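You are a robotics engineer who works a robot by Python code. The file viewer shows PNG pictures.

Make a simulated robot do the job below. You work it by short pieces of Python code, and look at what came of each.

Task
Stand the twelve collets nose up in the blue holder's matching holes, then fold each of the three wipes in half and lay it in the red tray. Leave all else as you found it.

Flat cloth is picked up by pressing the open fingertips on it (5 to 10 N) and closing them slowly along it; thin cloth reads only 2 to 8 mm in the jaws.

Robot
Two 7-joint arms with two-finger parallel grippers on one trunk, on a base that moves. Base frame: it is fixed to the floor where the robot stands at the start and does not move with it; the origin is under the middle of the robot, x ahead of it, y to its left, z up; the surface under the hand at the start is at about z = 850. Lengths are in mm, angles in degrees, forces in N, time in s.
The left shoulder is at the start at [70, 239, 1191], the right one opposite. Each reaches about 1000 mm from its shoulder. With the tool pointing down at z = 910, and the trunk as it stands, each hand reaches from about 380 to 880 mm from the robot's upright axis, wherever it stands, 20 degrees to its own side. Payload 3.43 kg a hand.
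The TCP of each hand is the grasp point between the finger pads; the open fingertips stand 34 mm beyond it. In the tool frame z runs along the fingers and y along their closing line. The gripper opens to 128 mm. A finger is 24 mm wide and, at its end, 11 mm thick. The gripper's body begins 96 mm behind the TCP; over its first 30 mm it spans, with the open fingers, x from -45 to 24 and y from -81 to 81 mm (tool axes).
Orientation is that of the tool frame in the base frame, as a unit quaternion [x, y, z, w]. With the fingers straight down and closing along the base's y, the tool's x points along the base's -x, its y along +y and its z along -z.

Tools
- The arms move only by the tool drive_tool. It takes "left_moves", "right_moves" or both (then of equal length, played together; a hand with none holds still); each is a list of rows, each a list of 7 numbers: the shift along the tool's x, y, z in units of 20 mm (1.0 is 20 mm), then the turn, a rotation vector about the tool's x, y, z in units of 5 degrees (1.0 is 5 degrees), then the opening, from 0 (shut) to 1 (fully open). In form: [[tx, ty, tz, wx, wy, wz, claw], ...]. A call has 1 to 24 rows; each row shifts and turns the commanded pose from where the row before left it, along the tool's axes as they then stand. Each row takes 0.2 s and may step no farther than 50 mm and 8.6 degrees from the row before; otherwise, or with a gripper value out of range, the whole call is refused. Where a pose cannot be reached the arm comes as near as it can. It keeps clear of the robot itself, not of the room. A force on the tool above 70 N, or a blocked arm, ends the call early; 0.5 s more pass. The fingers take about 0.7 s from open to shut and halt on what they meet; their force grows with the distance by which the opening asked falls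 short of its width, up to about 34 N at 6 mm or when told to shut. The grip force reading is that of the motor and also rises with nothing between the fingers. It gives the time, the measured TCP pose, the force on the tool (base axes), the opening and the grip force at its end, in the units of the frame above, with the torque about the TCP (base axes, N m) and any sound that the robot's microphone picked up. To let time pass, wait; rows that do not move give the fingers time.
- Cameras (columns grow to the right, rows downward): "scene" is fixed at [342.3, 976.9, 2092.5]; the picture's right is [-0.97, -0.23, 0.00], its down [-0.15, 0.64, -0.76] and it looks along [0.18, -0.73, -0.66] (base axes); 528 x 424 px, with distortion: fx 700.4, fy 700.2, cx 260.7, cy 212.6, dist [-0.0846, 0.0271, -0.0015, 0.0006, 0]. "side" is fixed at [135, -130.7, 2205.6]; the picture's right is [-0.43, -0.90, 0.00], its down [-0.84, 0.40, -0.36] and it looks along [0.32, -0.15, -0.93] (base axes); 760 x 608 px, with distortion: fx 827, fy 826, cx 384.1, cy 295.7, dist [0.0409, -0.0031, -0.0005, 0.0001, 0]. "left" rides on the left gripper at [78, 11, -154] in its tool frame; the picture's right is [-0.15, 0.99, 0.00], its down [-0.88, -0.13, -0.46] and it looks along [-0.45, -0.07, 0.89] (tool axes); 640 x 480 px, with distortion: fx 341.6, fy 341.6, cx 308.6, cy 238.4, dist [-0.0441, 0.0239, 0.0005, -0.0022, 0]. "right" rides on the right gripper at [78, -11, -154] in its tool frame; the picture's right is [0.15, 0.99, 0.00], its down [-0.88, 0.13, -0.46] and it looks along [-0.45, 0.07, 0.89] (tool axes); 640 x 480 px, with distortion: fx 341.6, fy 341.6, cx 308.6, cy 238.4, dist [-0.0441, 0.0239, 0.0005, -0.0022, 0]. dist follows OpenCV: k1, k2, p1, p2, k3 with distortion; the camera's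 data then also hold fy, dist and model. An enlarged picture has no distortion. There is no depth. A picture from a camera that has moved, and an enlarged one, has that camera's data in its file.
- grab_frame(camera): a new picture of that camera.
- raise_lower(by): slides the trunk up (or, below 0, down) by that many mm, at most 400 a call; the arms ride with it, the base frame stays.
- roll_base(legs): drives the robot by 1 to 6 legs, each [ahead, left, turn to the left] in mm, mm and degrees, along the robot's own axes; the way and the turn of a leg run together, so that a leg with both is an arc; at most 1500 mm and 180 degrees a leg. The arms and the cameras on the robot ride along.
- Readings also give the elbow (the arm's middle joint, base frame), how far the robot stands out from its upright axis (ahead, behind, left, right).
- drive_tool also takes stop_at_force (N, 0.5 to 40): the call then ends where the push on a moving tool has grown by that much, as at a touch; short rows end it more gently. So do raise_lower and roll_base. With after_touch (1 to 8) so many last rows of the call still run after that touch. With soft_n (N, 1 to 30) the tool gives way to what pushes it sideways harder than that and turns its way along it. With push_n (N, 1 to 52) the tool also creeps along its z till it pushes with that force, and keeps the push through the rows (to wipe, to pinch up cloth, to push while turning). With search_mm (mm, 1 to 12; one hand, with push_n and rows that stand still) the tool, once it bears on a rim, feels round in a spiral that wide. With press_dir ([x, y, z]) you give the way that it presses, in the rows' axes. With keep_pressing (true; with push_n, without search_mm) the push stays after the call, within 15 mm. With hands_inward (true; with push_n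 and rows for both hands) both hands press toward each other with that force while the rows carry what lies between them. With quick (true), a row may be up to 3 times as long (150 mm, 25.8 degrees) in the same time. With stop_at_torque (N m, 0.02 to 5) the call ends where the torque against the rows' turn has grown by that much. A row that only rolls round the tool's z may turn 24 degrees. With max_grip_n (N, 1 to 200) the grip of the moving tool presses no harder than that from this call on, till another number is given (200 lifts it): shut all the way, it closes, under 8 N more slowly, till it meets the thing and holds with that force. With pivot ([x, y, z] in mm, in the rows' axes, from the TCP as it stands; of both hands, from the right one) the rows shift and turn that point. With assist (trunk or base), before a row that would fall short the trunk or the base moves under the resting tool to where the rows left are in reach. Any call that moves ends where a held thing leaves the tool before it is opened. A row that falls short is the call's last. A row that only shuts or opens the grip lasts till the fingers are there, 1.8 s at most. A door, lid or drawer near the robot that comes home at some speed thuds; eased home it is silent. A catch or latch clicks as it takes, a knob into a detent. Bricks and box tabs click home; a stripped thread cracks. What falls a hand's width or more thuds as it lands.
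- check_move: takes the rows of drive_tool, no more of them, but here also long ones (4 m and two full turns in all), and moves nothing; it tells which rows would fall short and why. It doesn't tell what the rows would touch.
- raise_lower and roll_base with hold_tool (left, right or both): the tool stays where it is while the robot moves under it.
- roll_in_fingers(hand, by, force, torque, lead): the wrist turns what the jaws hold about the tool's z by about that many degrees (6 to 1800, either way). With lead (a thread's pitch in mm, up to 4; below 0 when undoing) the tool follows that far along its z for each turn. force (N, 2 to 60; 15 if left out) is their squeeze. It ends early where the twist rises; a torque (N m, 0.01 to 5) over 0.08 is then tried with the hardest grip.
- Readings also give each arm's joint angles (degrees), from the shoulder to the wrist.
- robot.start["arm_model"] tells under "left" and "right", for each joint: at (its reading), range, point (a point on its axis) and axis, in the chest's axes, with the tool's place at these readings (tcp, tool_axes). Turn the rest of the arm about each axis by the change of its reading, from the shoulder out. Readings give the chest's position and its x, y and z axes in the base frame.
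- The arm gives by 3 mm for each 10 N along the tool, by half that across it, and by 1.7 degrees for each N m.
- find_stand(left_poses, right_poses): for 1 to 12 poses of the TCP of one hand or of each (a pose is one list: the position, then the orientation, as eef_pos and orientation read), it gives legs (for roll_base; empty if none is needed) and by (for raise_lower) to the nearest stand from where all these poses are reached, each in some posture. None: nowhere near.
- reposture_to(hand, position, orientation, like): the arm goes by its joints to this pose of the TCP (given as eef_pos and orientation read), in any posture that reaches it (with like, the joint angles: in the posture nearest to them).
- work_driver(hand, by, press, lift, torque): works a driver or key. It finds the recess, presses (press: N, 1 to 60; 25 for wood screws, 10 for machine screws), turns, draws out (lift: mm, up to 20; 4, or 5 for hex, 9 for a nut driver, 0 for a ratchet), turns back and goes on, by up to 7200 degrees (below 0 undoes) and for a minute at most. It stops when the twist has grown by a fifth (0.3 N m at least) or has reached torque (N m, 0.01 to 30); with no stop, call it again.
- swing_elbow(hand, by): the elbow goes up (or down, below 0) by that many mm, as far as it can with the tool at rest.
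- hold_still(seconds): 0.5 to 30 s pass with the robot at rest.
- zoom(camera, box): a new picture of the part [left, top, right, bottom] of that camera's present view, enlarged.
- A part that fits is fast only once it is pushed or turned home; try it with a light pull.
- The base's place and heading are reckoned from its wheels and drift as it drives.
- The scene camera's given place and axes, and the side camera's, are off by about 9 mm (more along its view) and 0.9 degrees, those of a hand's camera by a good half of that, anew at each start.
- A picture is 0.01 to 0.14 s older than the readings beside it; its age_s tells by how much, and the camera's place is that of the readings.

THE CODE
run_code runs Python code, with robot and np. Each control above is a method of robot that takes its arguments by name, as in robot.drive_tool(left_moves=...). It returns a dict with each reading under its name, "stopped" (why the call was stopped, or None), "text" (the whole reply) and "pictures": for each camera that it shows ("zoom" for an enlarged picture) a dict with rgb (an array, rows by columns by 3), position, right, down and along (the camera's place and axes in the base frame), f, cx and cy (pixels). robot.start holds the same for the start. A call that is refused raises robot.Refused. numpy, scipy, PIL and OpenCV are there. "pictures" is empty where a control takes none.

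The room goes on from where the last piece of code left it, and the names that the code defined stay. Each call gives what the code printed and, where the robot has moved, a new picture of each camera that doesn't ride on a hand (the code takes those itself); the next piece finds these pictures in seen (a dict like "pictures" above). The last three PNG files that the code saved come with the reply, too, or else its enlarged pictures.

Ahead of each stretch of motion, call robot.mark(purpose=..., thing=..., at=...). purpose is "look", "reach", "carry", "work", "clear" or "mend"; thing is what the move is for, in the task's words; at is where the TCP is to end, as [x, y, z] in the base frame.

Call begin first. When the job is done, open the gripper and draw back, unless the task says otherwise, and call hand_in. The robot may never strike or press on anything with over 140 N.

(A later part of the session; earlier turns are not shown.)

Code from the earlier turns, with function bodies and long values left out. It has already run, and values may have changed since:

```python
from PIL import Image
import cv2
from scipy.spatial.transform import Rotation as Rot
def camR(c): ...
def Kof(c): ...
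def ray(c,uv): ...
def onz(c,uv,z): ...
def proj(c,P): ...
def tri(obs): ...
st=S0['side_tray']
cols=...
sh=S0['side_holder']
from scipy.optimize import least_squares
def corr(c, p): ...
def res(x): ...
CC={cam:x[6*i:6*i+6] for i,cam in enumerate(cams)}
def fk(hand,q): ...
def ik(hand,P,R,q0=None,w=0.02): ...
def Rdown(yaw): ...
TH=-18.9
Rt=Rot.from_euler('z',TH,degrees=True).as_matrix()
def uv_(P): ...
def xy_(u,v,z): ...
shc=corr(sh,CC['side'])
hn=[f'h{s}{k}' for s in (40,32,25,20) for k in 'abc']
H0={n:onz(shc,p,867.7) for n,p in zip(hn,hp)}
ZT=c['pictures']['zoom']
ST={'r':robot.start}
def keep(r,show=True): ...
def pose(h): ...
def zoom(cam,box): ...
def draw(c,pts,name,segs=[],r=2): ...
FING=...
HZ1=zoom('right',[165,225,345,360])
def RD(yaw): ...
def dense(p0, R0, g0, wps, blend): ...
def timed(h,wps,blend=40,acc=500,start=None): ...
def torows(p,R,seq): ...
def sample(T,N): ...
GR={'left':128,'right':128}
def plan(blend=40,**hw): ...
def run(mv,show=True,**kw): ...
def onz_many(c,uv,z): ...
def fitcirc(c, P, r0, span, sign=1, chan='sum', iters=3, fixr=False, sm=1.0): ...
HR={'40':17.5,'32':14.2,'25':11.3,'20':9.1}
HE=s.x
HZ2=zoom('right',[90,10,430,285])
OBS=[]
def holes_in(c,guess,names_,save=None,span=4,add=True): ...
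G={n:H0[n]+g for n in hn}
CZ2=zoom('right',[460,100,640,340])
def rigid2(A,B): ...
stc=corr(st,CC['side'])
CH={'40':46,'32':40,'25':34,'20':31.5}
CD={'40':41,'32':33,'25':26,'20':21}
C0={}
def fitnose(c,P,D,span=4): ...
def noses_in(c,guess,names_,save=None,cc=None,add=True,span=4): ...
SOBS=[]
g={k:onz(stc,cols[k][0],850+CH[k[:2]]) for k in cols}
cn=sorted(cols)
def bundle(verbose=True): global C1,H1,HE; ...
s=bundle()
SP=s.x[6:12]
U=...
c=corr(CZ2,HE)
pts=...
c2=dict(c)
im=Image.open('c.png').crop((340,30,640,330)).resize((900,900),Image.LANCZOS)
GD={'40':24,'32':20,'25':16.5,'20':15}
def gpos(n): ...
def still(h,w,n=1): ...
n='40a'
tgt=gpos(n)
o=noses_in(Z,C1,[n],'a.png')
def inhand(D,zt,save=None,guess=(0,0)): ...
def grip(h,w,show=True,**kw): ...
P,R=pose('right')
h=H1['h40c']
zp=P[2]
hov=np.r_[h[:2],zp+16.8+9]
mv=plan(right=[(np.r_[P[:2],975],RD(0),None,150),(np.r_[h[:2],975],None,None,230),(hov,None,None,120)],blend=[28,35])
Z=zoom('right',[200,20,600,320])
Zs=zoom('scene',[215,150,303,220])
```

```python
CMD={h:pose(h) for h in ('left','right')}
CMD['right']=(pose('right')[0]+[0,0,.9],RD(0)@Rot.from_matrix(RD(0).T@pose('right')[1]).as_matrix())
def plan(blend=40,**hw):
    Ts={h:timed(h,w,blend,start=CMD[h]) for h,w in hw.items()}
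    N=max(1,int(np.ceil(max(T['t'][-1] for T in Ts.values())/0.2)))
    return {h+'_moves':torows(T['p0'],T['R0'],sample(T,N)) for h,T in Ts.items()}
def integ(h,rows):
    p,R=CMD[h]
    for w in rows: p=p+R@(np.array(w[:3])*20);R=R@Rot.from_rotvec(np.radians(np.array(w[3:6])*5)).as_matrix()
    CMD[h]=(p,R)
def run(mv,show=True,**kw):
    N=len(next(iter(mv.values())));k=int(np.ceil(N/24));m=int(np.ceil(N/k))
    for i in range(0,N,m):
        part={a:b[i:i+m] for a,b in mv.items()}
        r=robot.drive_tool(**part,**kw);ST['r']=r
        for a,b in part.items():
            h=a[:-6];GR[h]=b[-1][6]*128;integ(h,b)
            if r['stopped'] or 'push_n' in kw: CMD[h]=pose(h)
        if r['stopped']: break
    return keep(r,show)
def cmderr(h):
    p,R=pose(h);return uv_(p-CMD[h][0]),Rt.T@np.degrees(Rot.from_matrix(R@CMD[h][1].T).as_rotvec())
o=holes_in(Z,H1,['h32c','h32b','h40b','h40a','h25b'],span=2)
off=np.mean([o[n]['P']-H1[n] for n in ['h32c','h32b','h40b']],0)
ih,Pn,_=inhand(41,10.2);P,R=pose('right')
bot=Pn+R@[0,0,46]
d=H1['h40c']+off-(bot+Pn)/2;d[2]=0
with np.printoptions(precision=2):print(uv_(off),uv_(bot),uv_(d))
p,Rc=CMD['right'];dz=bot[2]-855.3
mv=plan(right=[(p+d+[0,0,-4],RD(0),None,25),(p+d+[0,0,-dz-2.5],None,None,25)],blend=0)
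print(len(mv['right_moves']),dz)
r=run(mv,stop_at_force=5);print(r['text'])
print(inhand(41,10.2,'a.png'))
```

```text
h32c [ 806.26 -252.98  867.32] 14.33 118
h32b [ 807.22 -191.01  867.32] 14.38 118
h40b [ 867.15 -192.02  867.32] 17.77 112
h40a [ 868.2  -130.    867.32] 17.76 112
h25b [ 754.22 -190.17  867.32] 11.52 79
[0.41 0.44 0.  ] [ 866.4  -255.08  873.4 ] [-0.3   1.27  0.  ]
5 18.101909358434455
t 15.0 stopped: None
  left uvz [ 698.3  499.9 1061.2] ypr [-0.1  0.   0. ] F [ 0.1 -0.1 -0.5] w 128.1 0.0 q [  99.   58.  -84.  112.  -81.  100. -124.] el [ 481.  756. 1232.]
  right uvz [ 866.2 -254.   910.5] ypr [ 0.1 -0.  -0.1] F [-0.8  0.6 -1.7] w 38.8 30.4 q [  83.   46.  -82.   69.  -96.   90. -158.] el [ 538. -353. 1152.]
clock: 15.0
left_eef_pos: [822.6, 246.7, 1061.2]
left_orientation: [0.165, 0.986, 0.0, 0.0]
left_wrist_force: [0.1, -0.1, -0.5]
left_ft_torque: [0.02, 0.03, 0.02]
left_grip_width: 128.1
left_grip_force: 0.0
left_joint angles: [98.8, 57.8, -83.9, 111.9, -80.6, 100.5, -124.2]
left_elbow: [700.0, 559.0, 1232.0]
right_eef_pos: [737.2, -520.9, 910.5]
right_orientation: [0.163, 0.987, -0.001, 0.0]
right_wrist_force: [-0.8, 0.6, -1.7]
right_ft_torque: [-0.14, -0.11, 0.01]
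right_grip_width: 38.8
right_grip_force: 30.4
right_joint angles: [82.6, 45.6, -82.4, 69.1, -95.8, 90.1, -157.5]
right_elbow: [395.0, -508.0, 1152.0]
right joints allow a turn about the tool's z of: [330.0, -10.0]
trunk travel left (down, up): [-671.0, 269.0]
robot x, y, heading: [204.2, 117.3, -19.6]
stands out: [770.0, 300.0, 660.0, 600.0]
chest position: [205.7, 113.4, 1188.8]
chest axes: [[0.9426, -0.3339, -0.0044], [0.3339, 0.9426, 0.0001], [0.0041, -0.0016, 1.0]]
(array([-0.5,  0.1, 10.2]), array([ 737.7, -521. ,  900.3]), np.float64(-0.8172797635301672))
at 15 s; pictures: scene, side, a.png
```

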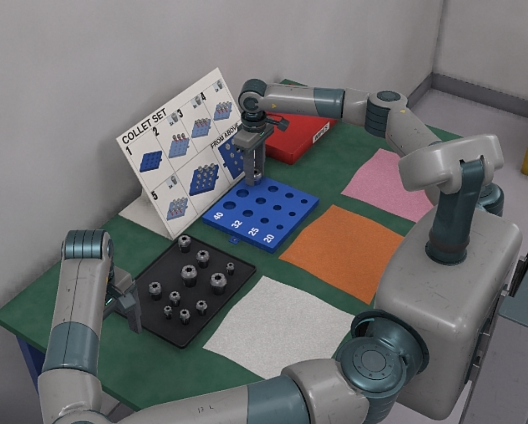

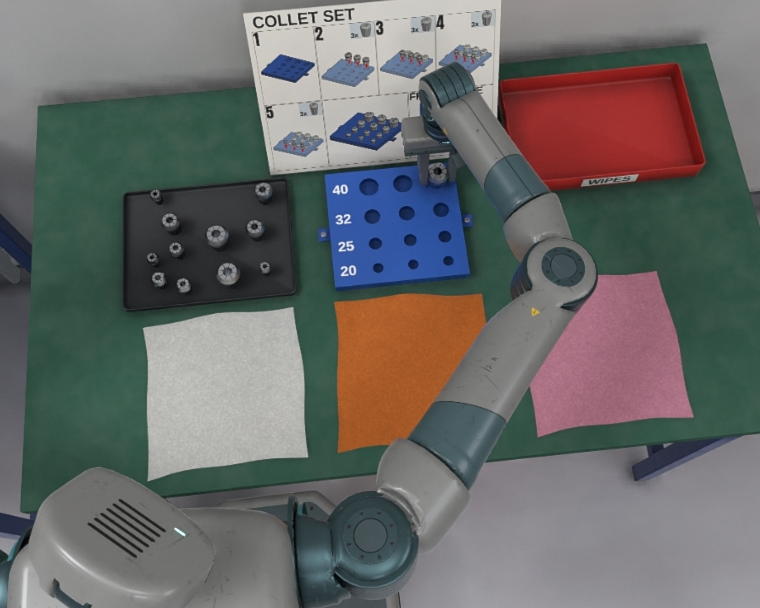

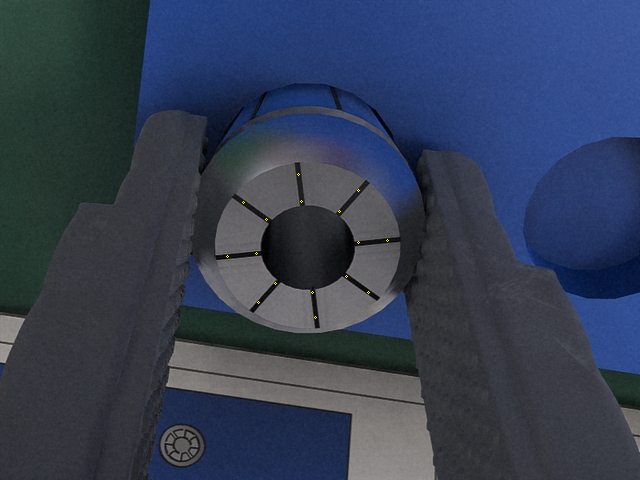

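```python
SEQ=[('40a','h40c'),('40b','h40b'),('40c','h40a'),('32b','h32c'),('32a','h32b'),('32c','h32a'),('25c','h25c'),('25b','h25b'),('25a','h25a'),('20a','h20c'),('20b','h20b'),('20c','h20a')]
def clear(P,D,yaw,others,gap,th=13):
    R=RD(yaw);m=99
    for Q,Dq in others:
        q=R.T@(Q-P)
        for s in (1,-1):
            dx=max(abs(q[0])-12,0);y=s*q[1];lo,hi=D/2,D/2+gap+th
            dy=max(lo-y,y-hi,0);m=min(m,np.hypot(dx,dy)-Dq/2)
    return m
for i,(n,h) in enumerate(SEQ):
    rest=[(C1[a],CD[a[:2]]) for a,b in SEQ[i+1:]];done=[(H1[b],CD[a[:2]]) for a,b in SEQ[:i]]
    print(n,h,[(y,round(clear(C1[n],CD[n[:2]],y,rest,7)),round(clear(H1[h],CD[n[:2]],y,done,5))) for y in (15,0,-15,-30,-45,-60)])
print(cmderr('right'))
```

```text
40a h40c [(15, 9, 99), (0, 14, 99), (-15, 23, 99), (-30, 27, 99), (-45, 20, 99), (-60, 19, 99)]
40b h40b [(15, 9, 1), (0, 10, 3), (-15, 9, 1), (-30, 15, 3), (-45, 16, 11), (-60, 13, 21)]
40c h40a [(15, 11, 1), (0, 12, 3), (-15, 11, 1), (-30, 17, 3), (-45, 27, 11), (-60, 36, 21)]
32b h32c [(15, 28, 25), (0, 28, 30), (-15, 23, 26), (-30, 16, 20), (-45, 7, 11), (-60, 1, 5)]
32a h32b [(15, 35, 9), (0, 43, 11), (-15, 47, 9), (-30, 43, 10), (-45, 36, 11), (-60, 27, 5)]
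32c h32a [(15, 52, 9), (0, 52, 11), (-15, 46, 9), (-30, 37, 10), (-45, 29, 11), (-60, 26, 5)]
25c h25c [(15, 2, 22), (0, -3, 26), (-15, -1, 23), (-30, -1, 18), (-45, -3, 10), (-60, 3, 4)]
25b h25b [(15, 20, 16), (0, 18, 18), (-15, 14, 16), (-30, 8, 16), (-45, 0, 10), (-60, -4, 4)]
25a h25a [(15, -1, 16), (0, -2, 18), (-15, 0, 16), (-30, 8, 16), (-45, 15, 10), (-60, 19, 4)]
20a h20c [(15, 95, 20), (0, 99, 23), (-15, 99, 21), (-30, 91, 16), (-45, 85, 9), (-60, 81, 4)]
20b h20b [(15, 99, 20), (0, 99, 23), (-15, 99, 21), (-30, 99, 16), (-45, 99, 9), (-60, 99, 4)]
20c h20a [(15, 99, 20), (0, 99, 23), (-15, 99, 21), (-30, 99, 16), (-45, 99, 9), (-60, 99, 4)]
(array([0.3, 0.2, 0.6]), array([-0.1, -0. ,  0.1]))
at 15 s; pictures: none, as the robot has not moved
```

```python
ZF=854.6;DONE=[('40a','h40c')];LOG=[]
def release_and_reach(n,yaw,Dprev,ztrav=962):
    D=CD[n[:2]];p,Rc=CMD['right']
    robot.mark(purpose='clear',thing='collet',at=(p+[0,0,40]).tolist())
    grip('right',Dprev+8,show=False)
    tgt=gpos(n);robot.mark(purpose='reach',thing='collet '+n[:2],at=tgt.tolist())
    mv=plan(right=[(np.r_[p[:2],ztrav],None,None,150),(np.r_[tgt[:2],ztrav],RD(yaw),D+14,235),(tgt,None,None,120)],blend=[22,22])
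    r=run(mv,show=False);assert not r['stopped'],r['text']
def pick(n):
    D=CD[n[:2]];P,R=pose('right');zt=P[2]-C1[n][2]
    ih,Pn,sc_=inhand(D,zt,'a.png');print(n,'before grip',ih,round(sc_,2),'err',cmderr('right')[0],'F',ST['r']['right_wrist_force'])
    assert abs(ih[0])<3 and abs(ih[1])<2.5 and sc_<-0.3
    r=grip('right',D-11,show=False);print('  width',r['right_grip_width'],r['right_grip_force']);assert abs(r['right_grip_width']-(D-2))<2.5
    return zt,ih
def carry(n,h,zt,ih,yaw=0,clear_z=912):
    D=CD[n[:2]];L=CH[n[:2]];p,Rc=CMD['right'];Rp=RD(yaw)
    xy=(H1[h]+OFF-Rp@[ih[0],0,0])[:2];zc=clear_z+L+zt;hov=np.r_[xy,867.3+8+L+zt]
    robot.mark(purpose='carry',thing='collet '+n[:2],at=np.r_[xy,ZF+L+zt].tolist())
    mv=plan(right=[(np.r_[p[:2],zc],None,None,150),(np.r_[xy,zc],Rp,None,235),(hov,None,None,120)],blend=[22,22])
    r=run(mv,show=False);assert not r['stopped'],r['text']
def insert(n,h,zt,ih):
    D=CD[n[:2]];L=CH[n[:2]]
    ih2,Pn,sc_=inhand(D,zt,'a.png',guess=(ih[0],0));P,R=pose('right');bot=Pn+R@[0,0,L]
    d=H1[h]+OFF-(bot+Pn)/2;d[2]=0
    print('  hover',ih2,round(sc_,2),'d',uv_(d),'bot z',round(bot[2],1),'F',ST['r']['right_wrist_force'])
    assert np.linalg.norm(d)<4 and sc_<-0.3 and abs(ih2[0]-ih[0])<1.5
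    p,Rc=CMD['right'];dz=bot[2]-ZF
    mv=plan(right=[(p+d+[0,0,-4],None,None,25),(p+d+[0,0,-dz-2],None,None,25)],blend=0)
    r=run(mv,show=False,stop_at_force=5)
    ih3,Pn,sc_=inhand(D,zt,'a.png',guess=(ih2[0],0))
    print('  in',ih3,'bottom z',round(Pn[2]-L,1),'off',uv_(Pn-H1[h]-OFF)[:2],'F',r['right_wrist_force'],r['stopped'],'t',r['clock'])
    assert Pn[2]-L<ZF+1.8 and np.abs(ih3-ih2).max()<1.2
    DONE.append((n,h))
OFF=np.array(off)
def cycle(n,h,yaw=0,pyaw=0,clear_z=912):
    release_and_reach(n,yaw,CD[DONE[-1][0][:2]]);zt,ih=pick(n);LOG.append((n,zt,ih));carry(n,h,zt,ih,pyaw,clear_z);insert(n,h,zt,ih)
cycle('40b','h40b');cycle('40c','h40a')
Zs=zoom('scene',[200,150,300,230]);Image.fromarray(Zs['rgb']).save('c.png')
Image.fromarray(robot.grab_frame(camera='right')['pictures']['right']['rgb']).save('r.png')
```

```text
40b before grip [1.  0.3 9. ] -0.71 err [ 0.8 -0.4 -1. ] F [0.0, 0.3, 0.1]
  width 38.8 30.3
  hover [1.4 0.  9. ] -0.8 d [ 0.1 -0.3  0. ] bot z 874.5 F [-0.2, 0.3, -2.4]
  in [1.2 0.1 9. ] bottom z 854.6 off [ 0.3 -0.4] F [-0.5, -0.6, -0.1] None t 25.5
40c before grip [ 0.7 -0.3  9.1] -0.72 err [ 0.3 -0.  -0.9] F [-0.3, 0.1, 0.1]
  width 39.9 33.7
  hover [0.6 0.  9.1] -0.79 d [0.1 0.4 0. ] bot z 874.5 F [-0.2, 0.2, -2.9]
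  in [0.6 0.1 9.1] bottom z 854.5 off [-0.   0.6] F [-1.2, 0.2, 0.5] None t 35.5
at 35 s; pictures: scene, side, a.png, c.png, r.png
```

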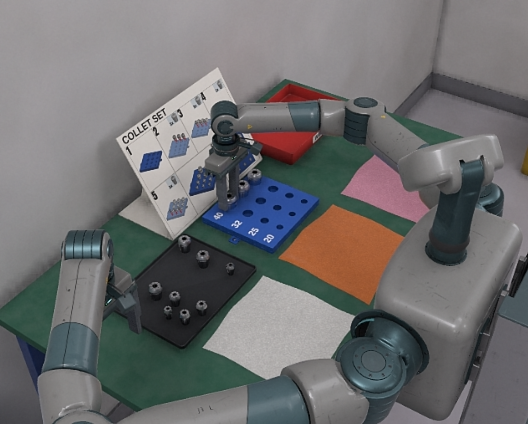

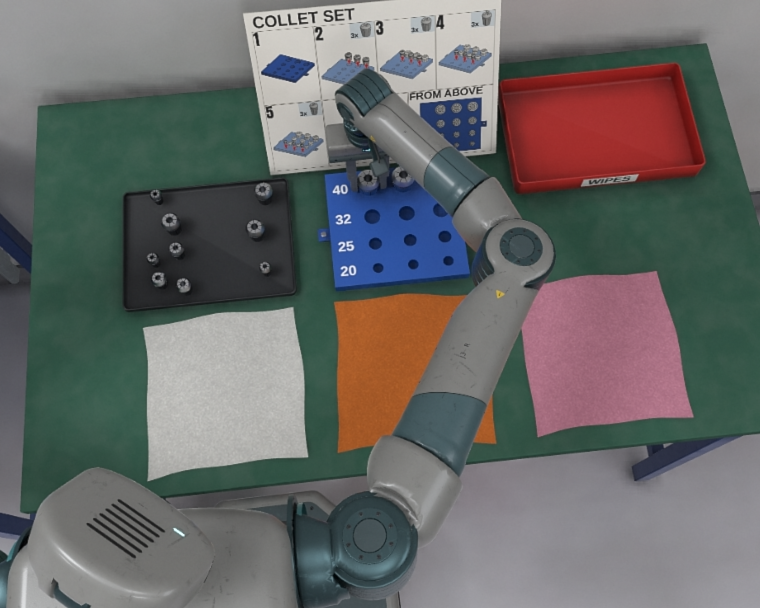

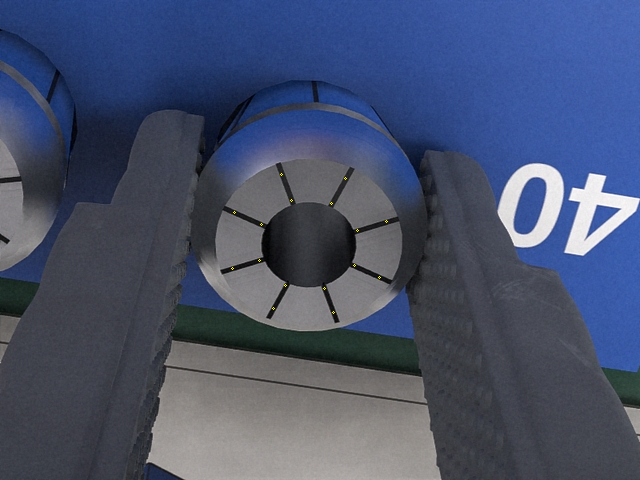

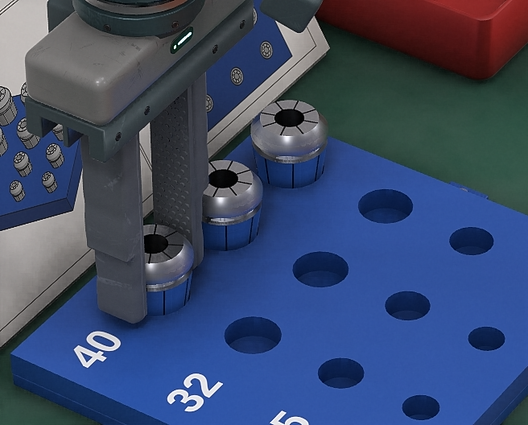

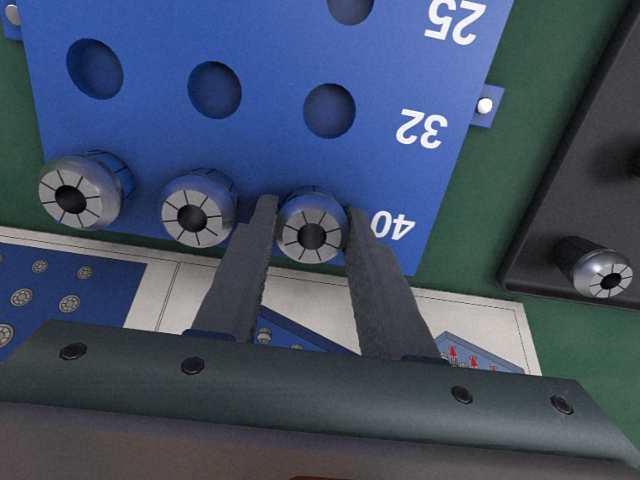

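```python
def gpos(n): return C1[n]+[0,0,34-GD[n[:2]]+0.8]+xy_(0.6,0,0)*0
cycle('32b','h32c');cycle('32a','h32b');cycle('32c','h32a')
Zs=zoom('scene',[200,150,320,245]);Image.fromarray(Zs['rgb']).save('c.png')
Image.fromarray(robot.grab_frame(camera='right')['pictures']['right']['rgb']).save('r.png')
print(ST['r']['right_joint angles'])
```

```text
32b before grip [ 1.2 -0.9 13.9] -0.69 err [ 0.9  0.9 -0.9] F [-0.6, 0.0, -0.2]
  width 31.8 33.2
  hover [ 0.8  0.  13.9] -0.79 d [-0.8 -0.1  0. ] bot z 874.6 F [-0.9, 0.2, -1.9]
  in [ 0.7  0.1 13.9] bottom z 854.4 off [-0.3  0.3] F [-0.7, 0.6, 1.0] None t 46.3
32a before grip [ 0.5  0.4 13.8] -0.72 err [ 0.3 -0.4 -1. ] F [-0.7, 0.6, 0.2]
  width 31.8 34.2
  hover [ 0.4 -0.1 13.8] -0.78 d [-0.   0.6  0. ] bot z 875.0 F [-0.6, 0.5, -1.7]
  in [ 0.5 -0.2 13.8] bottom z 854.6 off [ 0. -0.] F [0.3, 0.5, 2.3] None t 56.3
32c before grip [ 0.3  1.  13.7] -0.71 err [ 0.2 -0.9 -1.1] F [-0.4, 0.4, -0.1]
  width 31.1 33.6
  hover [ 0.6 -0.2 13.7] -0.76 d [0.6 0.1 0. ] bot z 874.9 F [-0.7, 0.3, -1.4]
  in [ 0.4 -0.1 13.7] bottom z 854.6 off [ 0.4 -0.4] F [-0.6, 0.1, 1.1] None t 65.3
[80.8, 44.1, -82.2, 90.3, -96.8, 91.3, -134.7]
at 65 s; pictures: scene, side, a.png, c.png, r.png
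```

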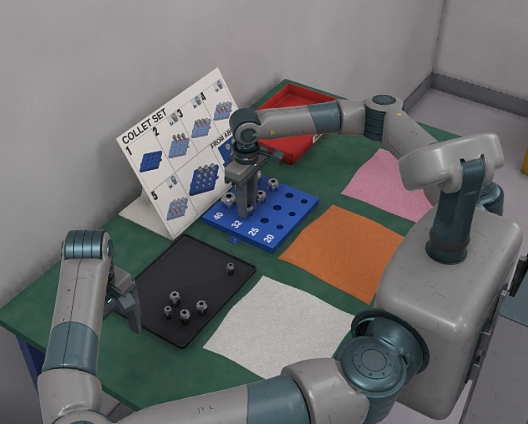

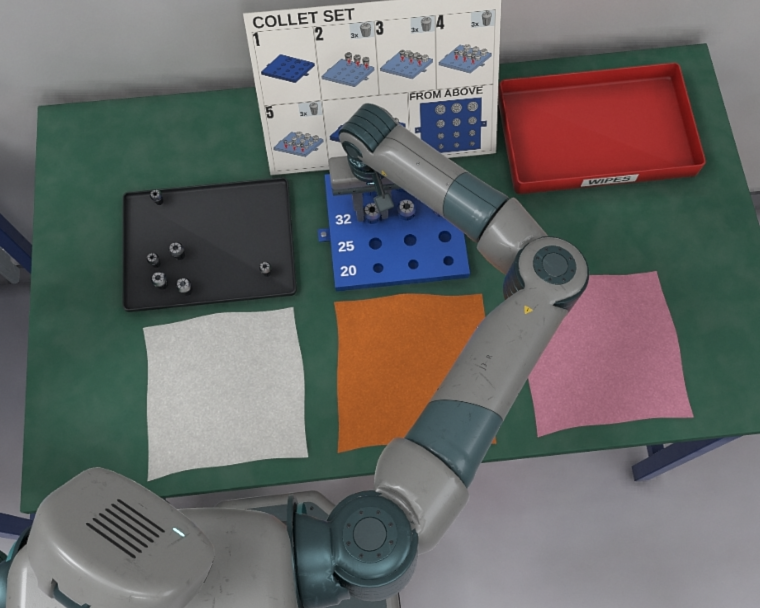

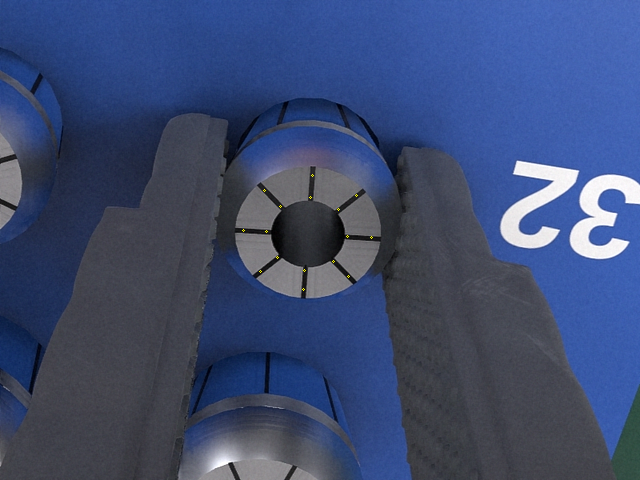

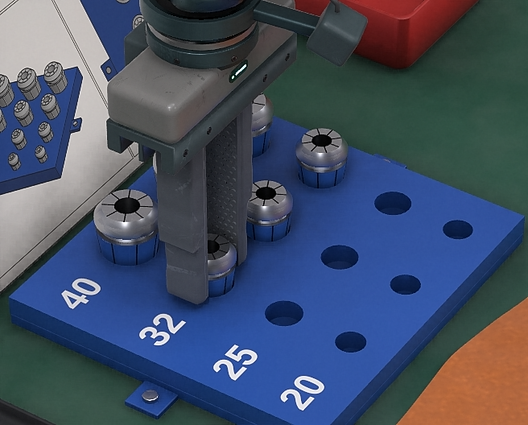

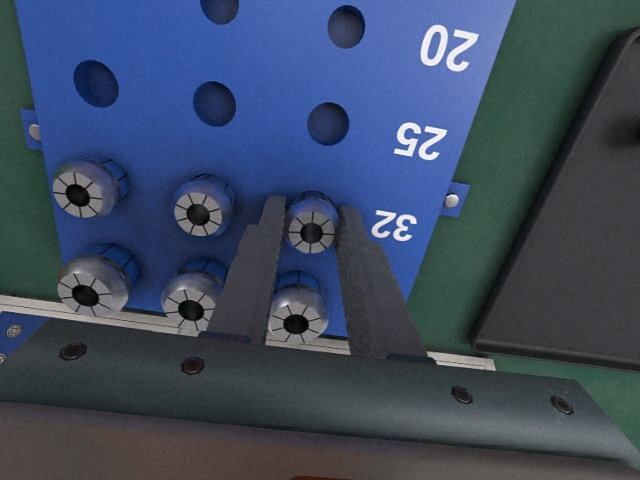

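```python
for n,y,rest in (('25c',32,['25b','25a','20b']),('25b',0,['25a','20b']),('25a',-35,['20b'])):
    print(n,clear(C1[n],26,y,[(C1[a],CD[a[:2]]) for a in rest],7))
p,_=CMD['right'];tgt=gpos('25c')
print(robot.check_move(**plan(right=[(np.r_[p[:2],962],None,None,150),(np.r_[tgt[:2],962],RD(32),40,235),(tgt,None,None,120)],blend=[22,22]))['text'])
cycle('25c','h25c',yaw=32,clear_z=905);cycle('25b','h25b',clear_z=905);cycle('25a','h25a',yaw=-35,clear_z=905)
Zs=zoom('scene',[200,150,320,245]);Image.fromarray(Zs['rgb']).save('c.png')
Image.fromarray(robot.grab_frame(camera='right')['pictures']['right']['rgb']).save('r.png')
```

```text
25c 11.270971602850068
25b 18.31751988652766
25a 10.896562560776218
every row is in reach
25c before grip [-0.6  0.5 16.6] -0.77 err [-0.4  0.1 -1.7] F [-0.3, 0.6, -0.2]
  width 24.1 30.5
  hover [-0.2 -0.1 16.6] -0.8 d [1.2 0.5 0. ] bot z 875.1 F [-0.1, 0.4, -0.9]
  in [ 0.  -0.2 16.6] bottom z 854.5 off [-0.3  0.3] F [-0.6, 0.0, 3.3] None t 75.8
25b before grip [ 0.3  0.2 16.7] -0.71 err [-0.2 -0.5 -1.6] F [-0.4, 0.7, -0.7]
  width 24.5 31.7
  hover [ 0.  -0.1 16.7] -0.79 d [0.3 0.5 0. ] bot z 874.3 F [-0.4, 0.1, -0.8]
  in [ 0.1  0.  16.7] bottom z 854.4 off [-0.4  0.1] F [-0.4, 0.4, 1.5] None t 87.8
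25a before grip [ 0.6 -1.4 16.2] -0.69 err [-0.  -0.1 -2.1] F [-0.3, 0.6, -0.1]
  width 24.1 32.3
  hover [ 0.4  0.  16.2] -0.76 d [0.8 0.6 0. ] bot z 874.0 F [-0.5, 0.4, -1.0]
  in [ 0.4  0.1 16.2] bottom z 854.5 off [0.1 0.1] F [-0.8, -0.2, 1.7] None t 98.1
at 98 s; pictures: scene, side, a.png, c.png, r.png
```

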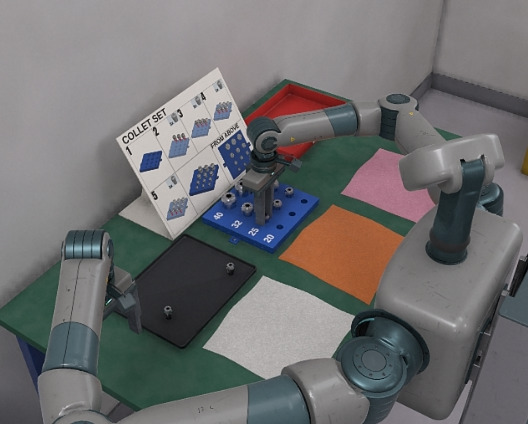

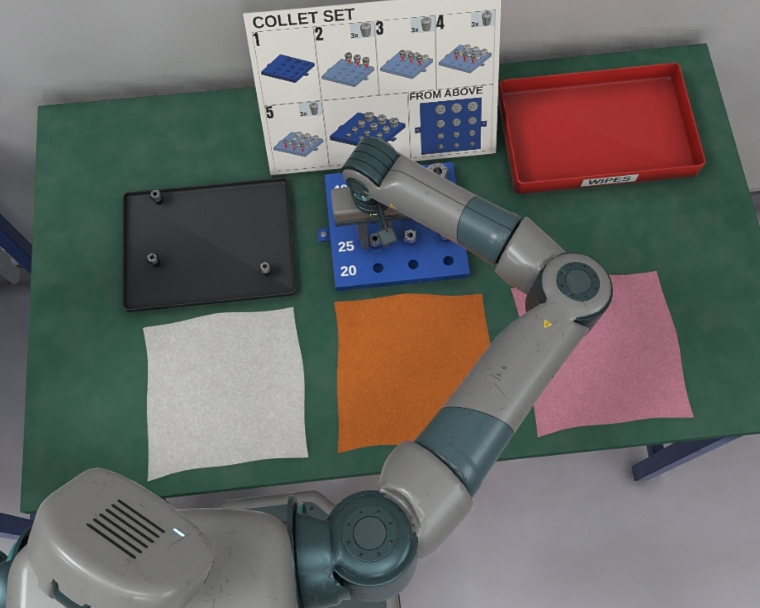

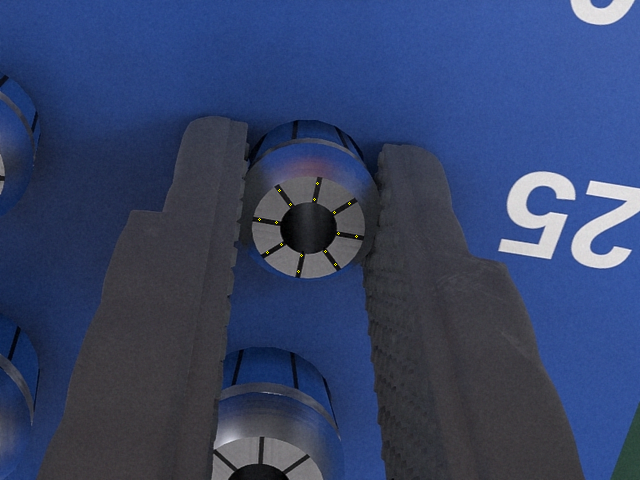

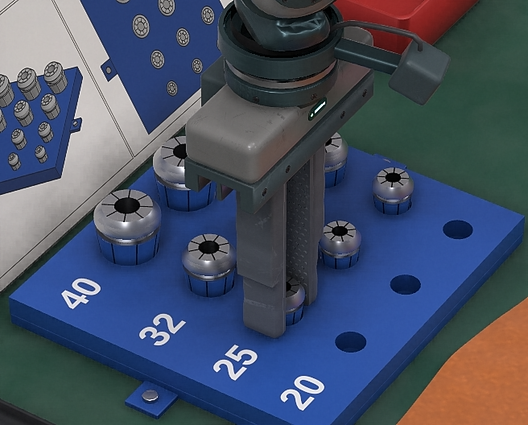

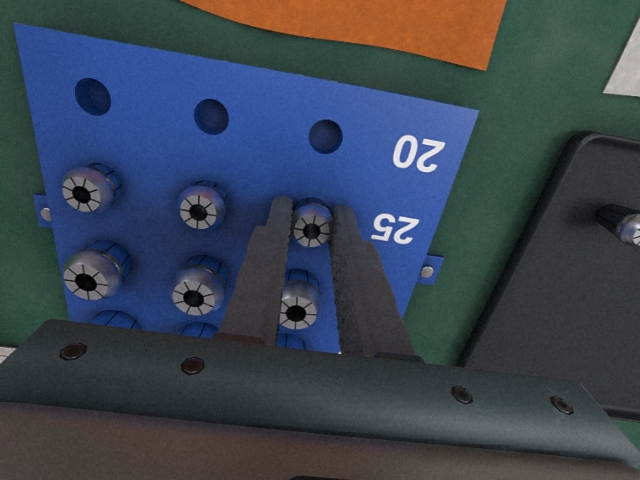

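```python
def gpos(n): return C1[n]+[0,0,34-GD[n[:2]]+2.3]
p,_=CMD['right'];tgt=gpos('20a')
ck=robot.check_move(**plan(right=[(np.r_[p[:2],962],None,None,150),(np.r_[tgt[:2],962],RD(0),40,235),(tgt,None,None,120)],blend=[22,22]))['text'];print(ck)
assert ck.startswith('every row')
cycle('20a','h20c',clear_z=906);cycle('20b','h20b',clear_z=902);cycle('20c','h20a',clear_z=900)
Zs=zoom('scene',[200,150,320,245]);Image.fromarray(Zs['rgb']).save('c.png')
Image.fromarray(robot.grab_frame(camera='right')['pictures']['right']['rgb']).save('r.png')
```

```text
every row is in reach
20a before grip [-0.4 -1.5 19.5] -0.69 err [-0.4  1.8 -1.8] F [-0.6, 0.3, 0.0]
  width 18.9 31.3
  hover [-0.1  0.1 19.5] -0.79 d [0.5 0.4 0. ] bot z 874.4 F [-0.4, 1.0, -0.2]
  in [-0.1  0.1 19.5] bottom z 853.8 off [0.1 0.7] F [-0.7, 0.0, 2.6] None t 109.7
20b before grip [ 0.3 -0.2 19.4] -0.67 err [-0.2  0.1 -1.9] F [-0.5, 0.5, 0.2]
  width 18.9 30.6
  hover [ 0.1  0.2 19.4] -0.76 d [ 0.4 -0.2  0. ] bot z 873.9 F [-0.1, 0.2, -0.4]
  in [ 0.1  0.1 19.4] bottom z 854.2 off [0. 0.] F [-0.1, 0.8, 1.6] None t 121.5
20c before grip [-0.6 -1.4 19.6] -0.68 err [-0.8  1.3 -1.7] F [-0.1, 0.0, -0.1]
  width 19.2 32.0
  hover [-0.   0.1 19.6] -0.75 d [1.3 0.9 0. ] bot z 874.2 F [-0.1, 0.4, -0.1]
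  in [-0.1  0.1 19.6] bottom z 854.4 off [-0.3 -0.1] F [-0.6, 0.5, 2.9] None t 129.5
at 130 s; pictures: scene, side, a.png, c.png, r.png
```

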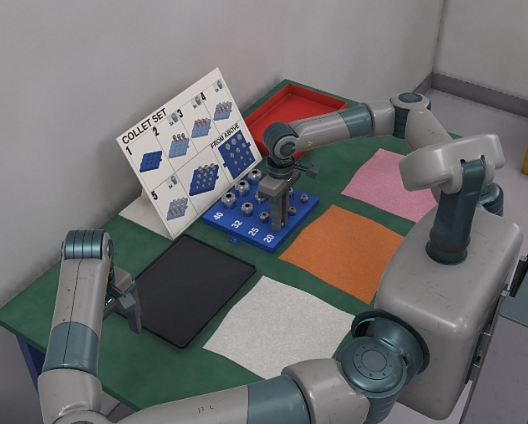

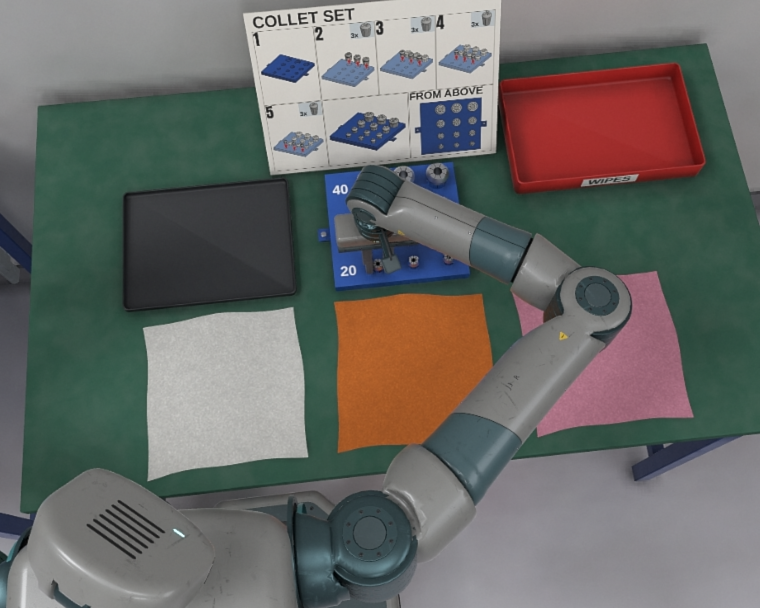

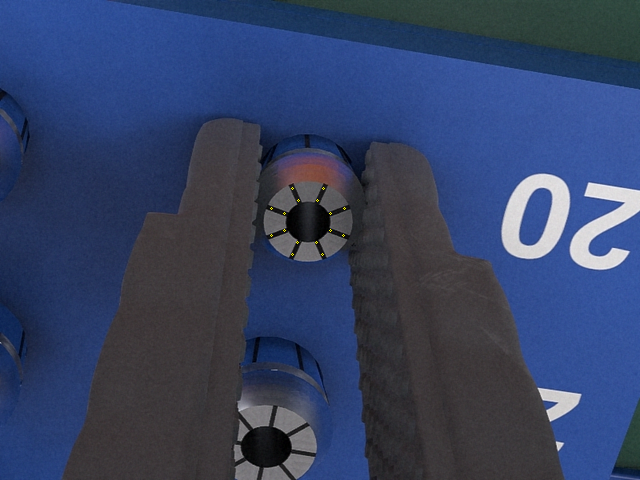

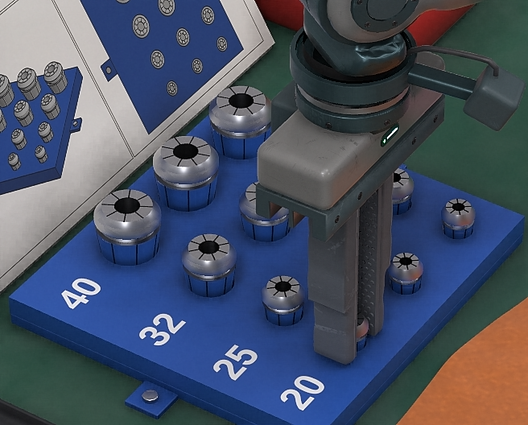

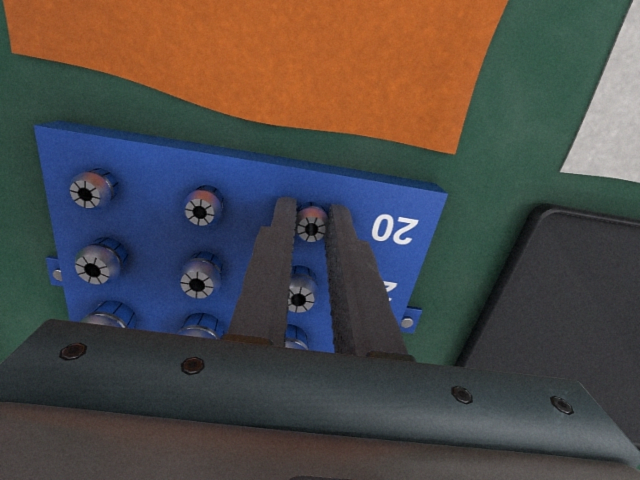

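```python
ZTAB=848.5
def ortho(c,u0,u1,v0,v1,z,res=1.0):
    us=np.arange(u1,u0,-res);vs=np.arange(v1,v0,-res);V_,U_=np.meshgrid(vs,us)
    W=np.c_[U_.ravel(),V_.ravel(),np.full(U_.size,z)]@Rt.T;uv=proj(c,W).astype(np.float32)
    return cv2.remap(c['rgb'],uv[:,0].reshape(U_.shape),uv[:,1].reshape(U_.shape),cv2.INTER_LINEAR),us,vs
def wipe_outline(c,u0,u1,v0,v1,z=850.5):
    im,us,vs=ortho(c,u0,u1,v0,v1,z,0.5);f=im.astype(int)
    m=((f[...,0]>f[...,1]-12)&(f[...,0]>110)).astype(np.uint8)
    m=cv2.morphologyEx(m,cv2.MORPH_OPEN,np.ones((3,3)))
    k=max(cv2.findContours(m,cv2.RETR_EXTERNAL,cv2.CHAIN_APPROX_NONE)[0],key=cv2.contourArea)[:,0]
    E=np.c_[us[k[:,1]],vs[k[:,0]]];cs={}
    for nm,d in dict(FL=(1,1),FR=(1,-1),NL=(-1,1),NR=(-1,-1)).items(): cs[nm]=E[(E@d).argmax()]
    return E,cs,im
ZW=zoom('side',[120,290,340,495]);ZO=zoom('side',[315,280,515,465]);ZP=zoom('side',[495,255,715,450])
Ew,cw,imw=wipe_outline(corr(ZW,SP),375,680,5,305);print(cw)
Eo,co,imo=wipe_outline(corr(ZO,SP),375,675,-305,-10);print(co)
def edges(E,cs):
    cu=np.mean([p[0] for p in cs.values()]);cv_=np.mean([p[1] for p in cs.values()])
    for dv in (110,55,0,-55,-110):
        e=E[np.abs(E[:,1]-cv_-dv)<1];print(' v',round(cv_+dv),e[:,0].min(),e[:,0].max(),'mid',(e[:,0].min()+e[:,0].max())/2)
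    e=E[np.abs(E[:,0]-cu)<1];print(' at u',cu,e[:,1].min(),e[:,1].max())
edges(Ew,cw);edges(Eo,co)
Image.fromarray(imw).save('a.png')
zt=corr(ZT,SP)
ZTs=zoom('scene',[235,70,365,175]);Image.fromarray(ZTs['rgb']).save('b.png')
for zz in (890,900):print(zz,[uv_(onz(zt,p,zz)) for p in [(62,150),(604,100),(688,409),(118,464)]])
print('floor',[uv_(onz(zt,p,850)) for p in [(76,192),(578,147),(109,498),(661,442)]])
Image.fromarray(robot.grab_frame(camera='left')['pictures']['left']['rgb']).save('l.png')
```

```text
{'FL': array([654. , 286.5]), 'FR': array([659.5,  27.5]), 'NL': array([392.5, 284.5]), 'NR': array([398.,  25.])}
{'FL': array([660. , -44.5]), 'FR': array([ 642.5, -303. ]), 'NL': array([399., -24.]), 'NR': array([ 508., -299.])}
 v 266 395.5 655.5 mid 525.5
 v 211 402.5 659.5 mid 531.0
 v 156 401.5 665.0 mid 533.25
 v 101 403.5 660.0 mid 531.75
 v 46 399.5 659.0 mid 529.25
 at u 526.0 20.0 282.5
 v -58 402.5 660.0 mid 531.25
 v -113 375.5 658.0 mid 516.75
 v -168 400.0 660.0 mid 530.0
 v -223 441.5 651.0 mid 546.25
 v -278 489.5 644.0 mid 566.75
 at u 552.375 -301.5 -40.0
890 [array([1046.7, -399.8,  890. ]), array([1040.3, -737.5,  890. ]), array([ 823.1, -733.5,  890. ]), array([ 829.5, -395.2,  890. ])]
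900 [array([1039.9, -397.4,  900. ]), array([1033.6, -732.5,  900. ]), array([ 818.1, -728.5,  900. ]), array([ 824.4, -392.7,  900. ])]
floor [array([1041.8, -413. ,  850. ]), array([1034.6, -732.6,  850. ]), array([ 827.9, -395.4,  850. ]), array([ 823.3, -731.5,  850. ])]
at 130 s; pictures: a.png, b.png, l.png
```

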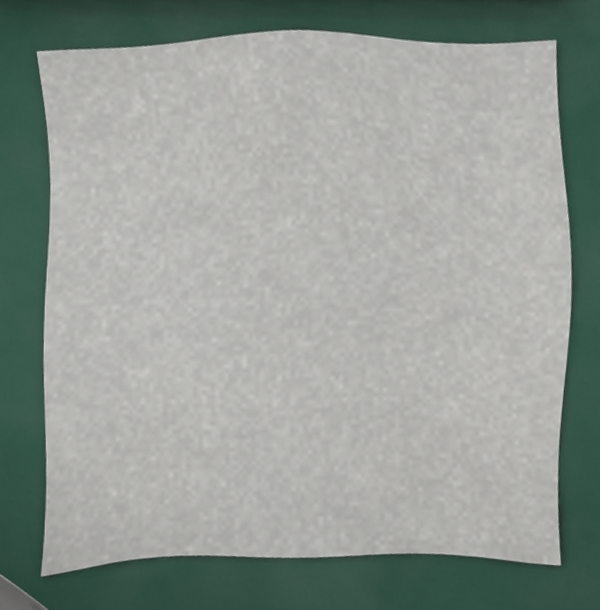

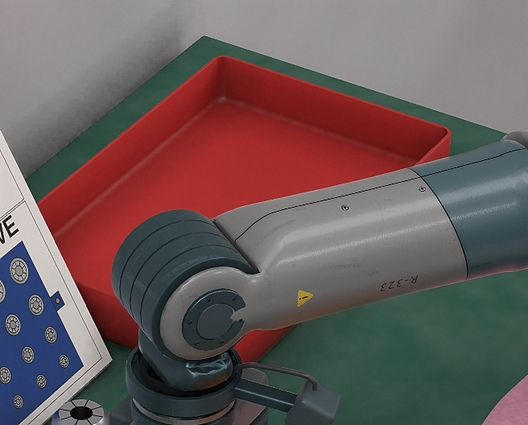

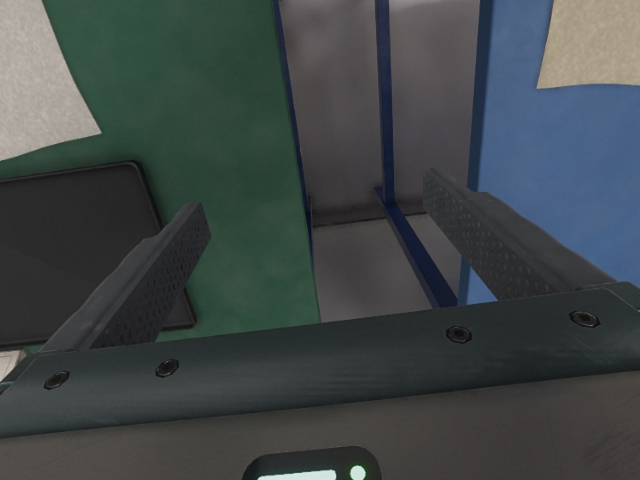

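```python
def RW(h,lean=0,pitch=0,dyaw=0):
    # closing along u, camera inward; lean: top of the hand outward; pitch: fingers point away from the robot
    s=1 if h=='left' else -1
    M=Rot.from_euler('y',-pitch,degrees=True)*Rot.from_euler('x',-s*lean,degrees=True)*Rot.from_euler('z',s*90+dyaw,degrees=True)
    return Rt@M.as_matrix()@np.diag([-1.,1,-1])
print(Rt.T@RW('left',10,20)[:,2],Rt.T@RW('right',10,20)[:,2])
def tip2tcp(t,R): return np.array(t)-R@[0,0,34]
def longrows(h,seq,g=50): return torows(*CMD[h],[(p,R,g) for p,R in seq])
for half,lean in ((118,0),(112,0),(105,0),(105,5),(100,8),(100,12)):
    mv={}
    for h,s in (('left',1),('right',-1)):
        R=RW(h,lean);mv[h+'_moves']=longrows(h,[(CMD[h][0]+[0,0,60],CMD[h][1]),(tip2tcp(xy_(528,152+s*(half+60),930),R),R),(tip2tcp(xy_(528,152+s*half,900),R),R),(tip2tcp(xy_(528,152+s*half,850),R),R)])
    print(half,lean,robot.check_move(**mv)['text'])
```

```text
[ 0.3 -0.2 -0.9] [ 0.3  0.2 -0.9]
118 0 every row is in reach
112 0 every row is in reach
105 0 every row is in reach
105 5 right hand would fall short: row 2 (row 2: joint 4 at its end (1 is at the shoulder); short by 4.0 mm and 1.0 degrees; another posture of the arm reaches the last pose; with assist the robot looks for a place from which the rows are in reach)
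100 8 left hand would fall short: row 2 (row 2: joint 4 at its end (1 is at the shoulder); short by 4.0 mm and 1.0 degrees; another posture of the arm reaches the last pose; with assist the robot looks for a place from which the rows are in reach)
right hand would fall short: row 2 (row 2: joint 4 at its end (1 is at the shoulder); short by 5.0 mm and 2.0 degrees; another posture of the arm reaches the last pose; with assist the robot looks for a place from which the rows are in reach)
100 12 left hand would fall short: row 2 (row 2: joint 4 at its end (1 is at the shoulder); short by 10.0 mm and 3.0 degrees; another posture of the arm reaches the last pose; with assist the robot looks for a place from which the rows are in reach)
right hand would fall short: row 2, 3 (row 2: joint 4 at its end (1 is at the shoulder); short by 5.0 mm and 2.0 degrees; another posture of the arm reaches the last pose; with assist the robot looks for a place from which the rows are in reach)
at 130 s; pictures: scene, side
```

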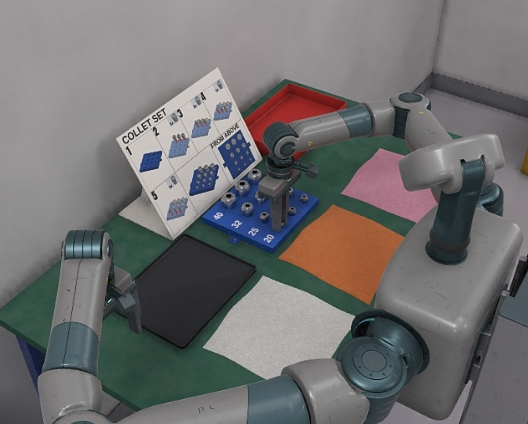

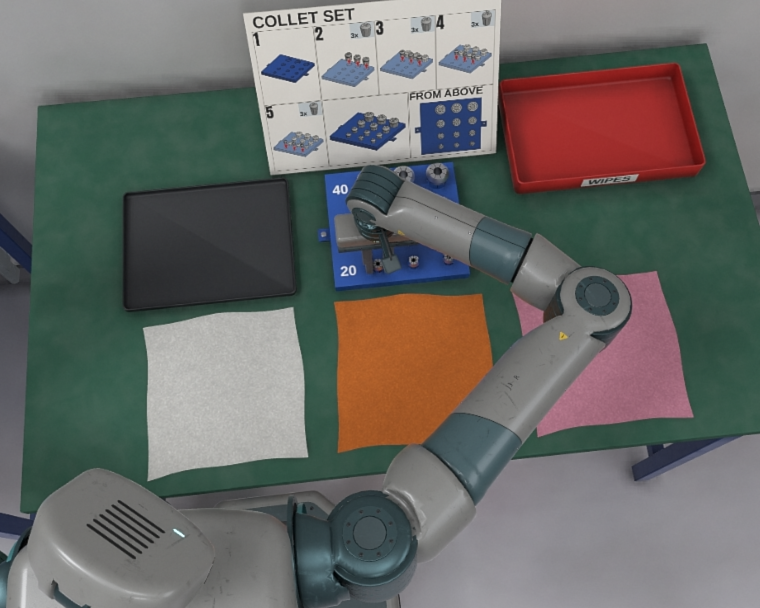

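```python
# scene camera against the present frame, from the seated collets
ZS=zoom('scene',[200,150,320,245])
guess={'h40a':(127,205),'h40b':(185,150),'h40c':(240,100),'h32a':(208,247),'h25a':(283,287),'h20c':(458,209),'h20b':(406,262),'h25c':(393,177)}
W={n:np.r_[(H1[n]+OFF)[:2],ZF+CH[n[1:3]]] for n in guess}
s=least_squares(lambda p:np.r_[np.concatenate([proj(corr(ZS,p),W[n])[0]-guess[n] for n in guess]),(p-CC['scene'])/[10,10,10,.6,.6,.6]],CC['scene']);SC=s.x;print(s.fun[:16])
P,R=pose('right')
out=[]
for cam,cp,nm in (('scene',SC,'a.png'),('side',SP,'b.png')):
    c0=corr(seen[cam],cp);u=proj(c0,P+R@[60,-11,-165])[0];w=44 if cam=='scene' else 63
    c=corr(zoom(cam,[u[0]-w,u[1]-w*.8,u[0]+w,u[1]+w*.8]),cp)
    pts=[P+R@[xx,-11,zz] for xx in (78,90,100,110) for zz in (-154,-170,-186)]
    draw(c,proj(c,pts),nm,r=1.5)
```

```text
[-0.3 -0.8  0.1  1.   1.2  0.1  0.6  0.3 -0.5  0.2  0.1 -1.5 -1.1  0.3 -0.   0.5]
at 130 s; pictures: a.png, b.png
```

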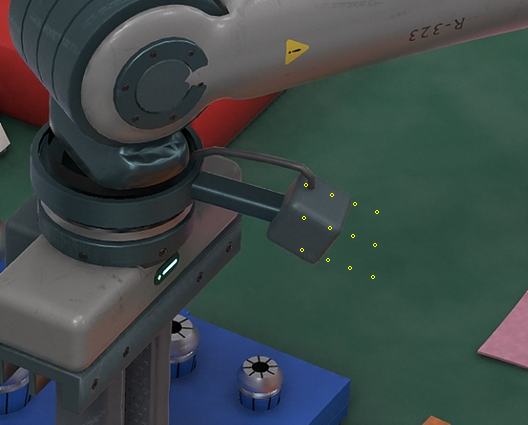

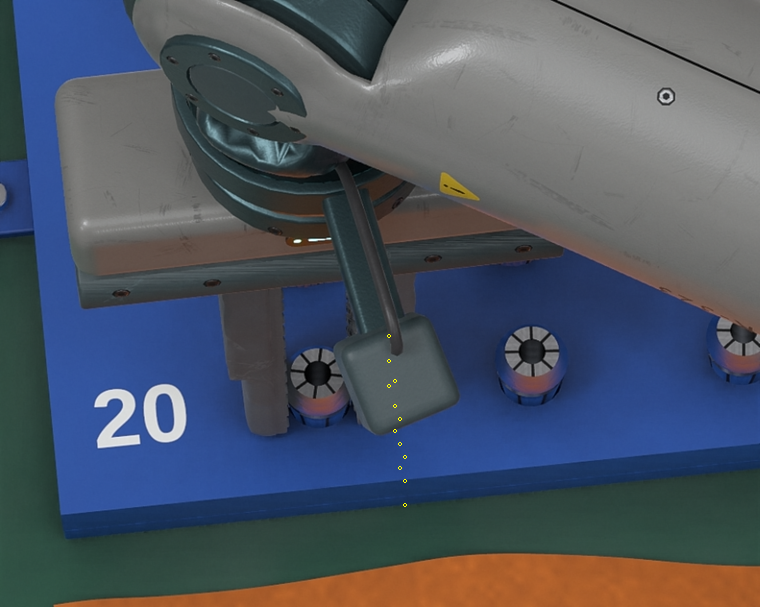

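```python
HALF=109
def wpose(h,u,v,z,pitch=0,dyaw=0):
    s=1 if h=='left' else -1;a=np.radians(dyaw)
    R=RW(h,0,pitch,0);R=Rot.from_euler('z',dyaw,degrees=True).as_matrix()@R
    return tip2tcp(xy_(u-s*HALF*np.sin(a),v+s*HALF*np.cos(a),z),R),R
CMD['left']=pose('left');p,Rc=CMD['right']
WW=dict(u=528,v=152,dyaw=0.8)
pr,Rr_=wpose('right',WW['u'],WW['v'],864,0,WW['dyaw']);pl,Rl_=wpose('left',WW['u'],WW['v'],864,0,WW['dyaw'])
GR['right']=29
mv=plan(right=[(np.r_[p[:2],955],None,None,150),(pr+[0,0,45],Rr_,50,220),(pr,None,None,120)],left=[(pl+[0,0,45],Rl_,50,220),(pl,None,None,120)],blend=[22,22])
ck=robot.check_move(**mv)['text'];print(len(mv['left_moves']),ck);assert ck.startswith('every')
robot.mark(purpose='clear',thing='collet',at=(p+[0,0,50]).tolist())
grip('right',29,show=False)
robot.mark(purpose='reach',thing='white wipe',at=pr.tolist())
r=run(mv);print(cmderr('left'),cmderr('right'))
for h in('left','right'):Image.fromarray(robot.grab_frame(camera=h)['pictures'][h]['rgb']).save(h+'.png')
Image.fromarray(zoom('side',[300,150,500,310])['rgb']).save('a.png')
```

```text
17 every row is in reach
t 134.6 stopped: None
  left uvz [527.1 260.9 897. ] ypr [90.8 -0.3  0.2] F [0.3 0.2 0.7] w 49.0 0.1 q [ 85.  28. -96. 139. -99.  88.  22.] el [ 617.  584. 1155.]
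  right uvz [528.5  42.  896.2] ypr [-89.2  -0.1   0.2] F [0.2 0.4 0.1] w 49.3 0.0 q [  76.   35.  -86.  141. -101.   97.   14.] el [ 576. -289. 1101.]
(array([ 0.6, -0.1, -1. ]), array([ 0.3,  0.2, -0. ])) (array([-1. , -1. , -1.8]), array([-0.1, -0.2, -0. ]))
at 135 s; pictures: scene, side, left.png, right.png, a.png
```

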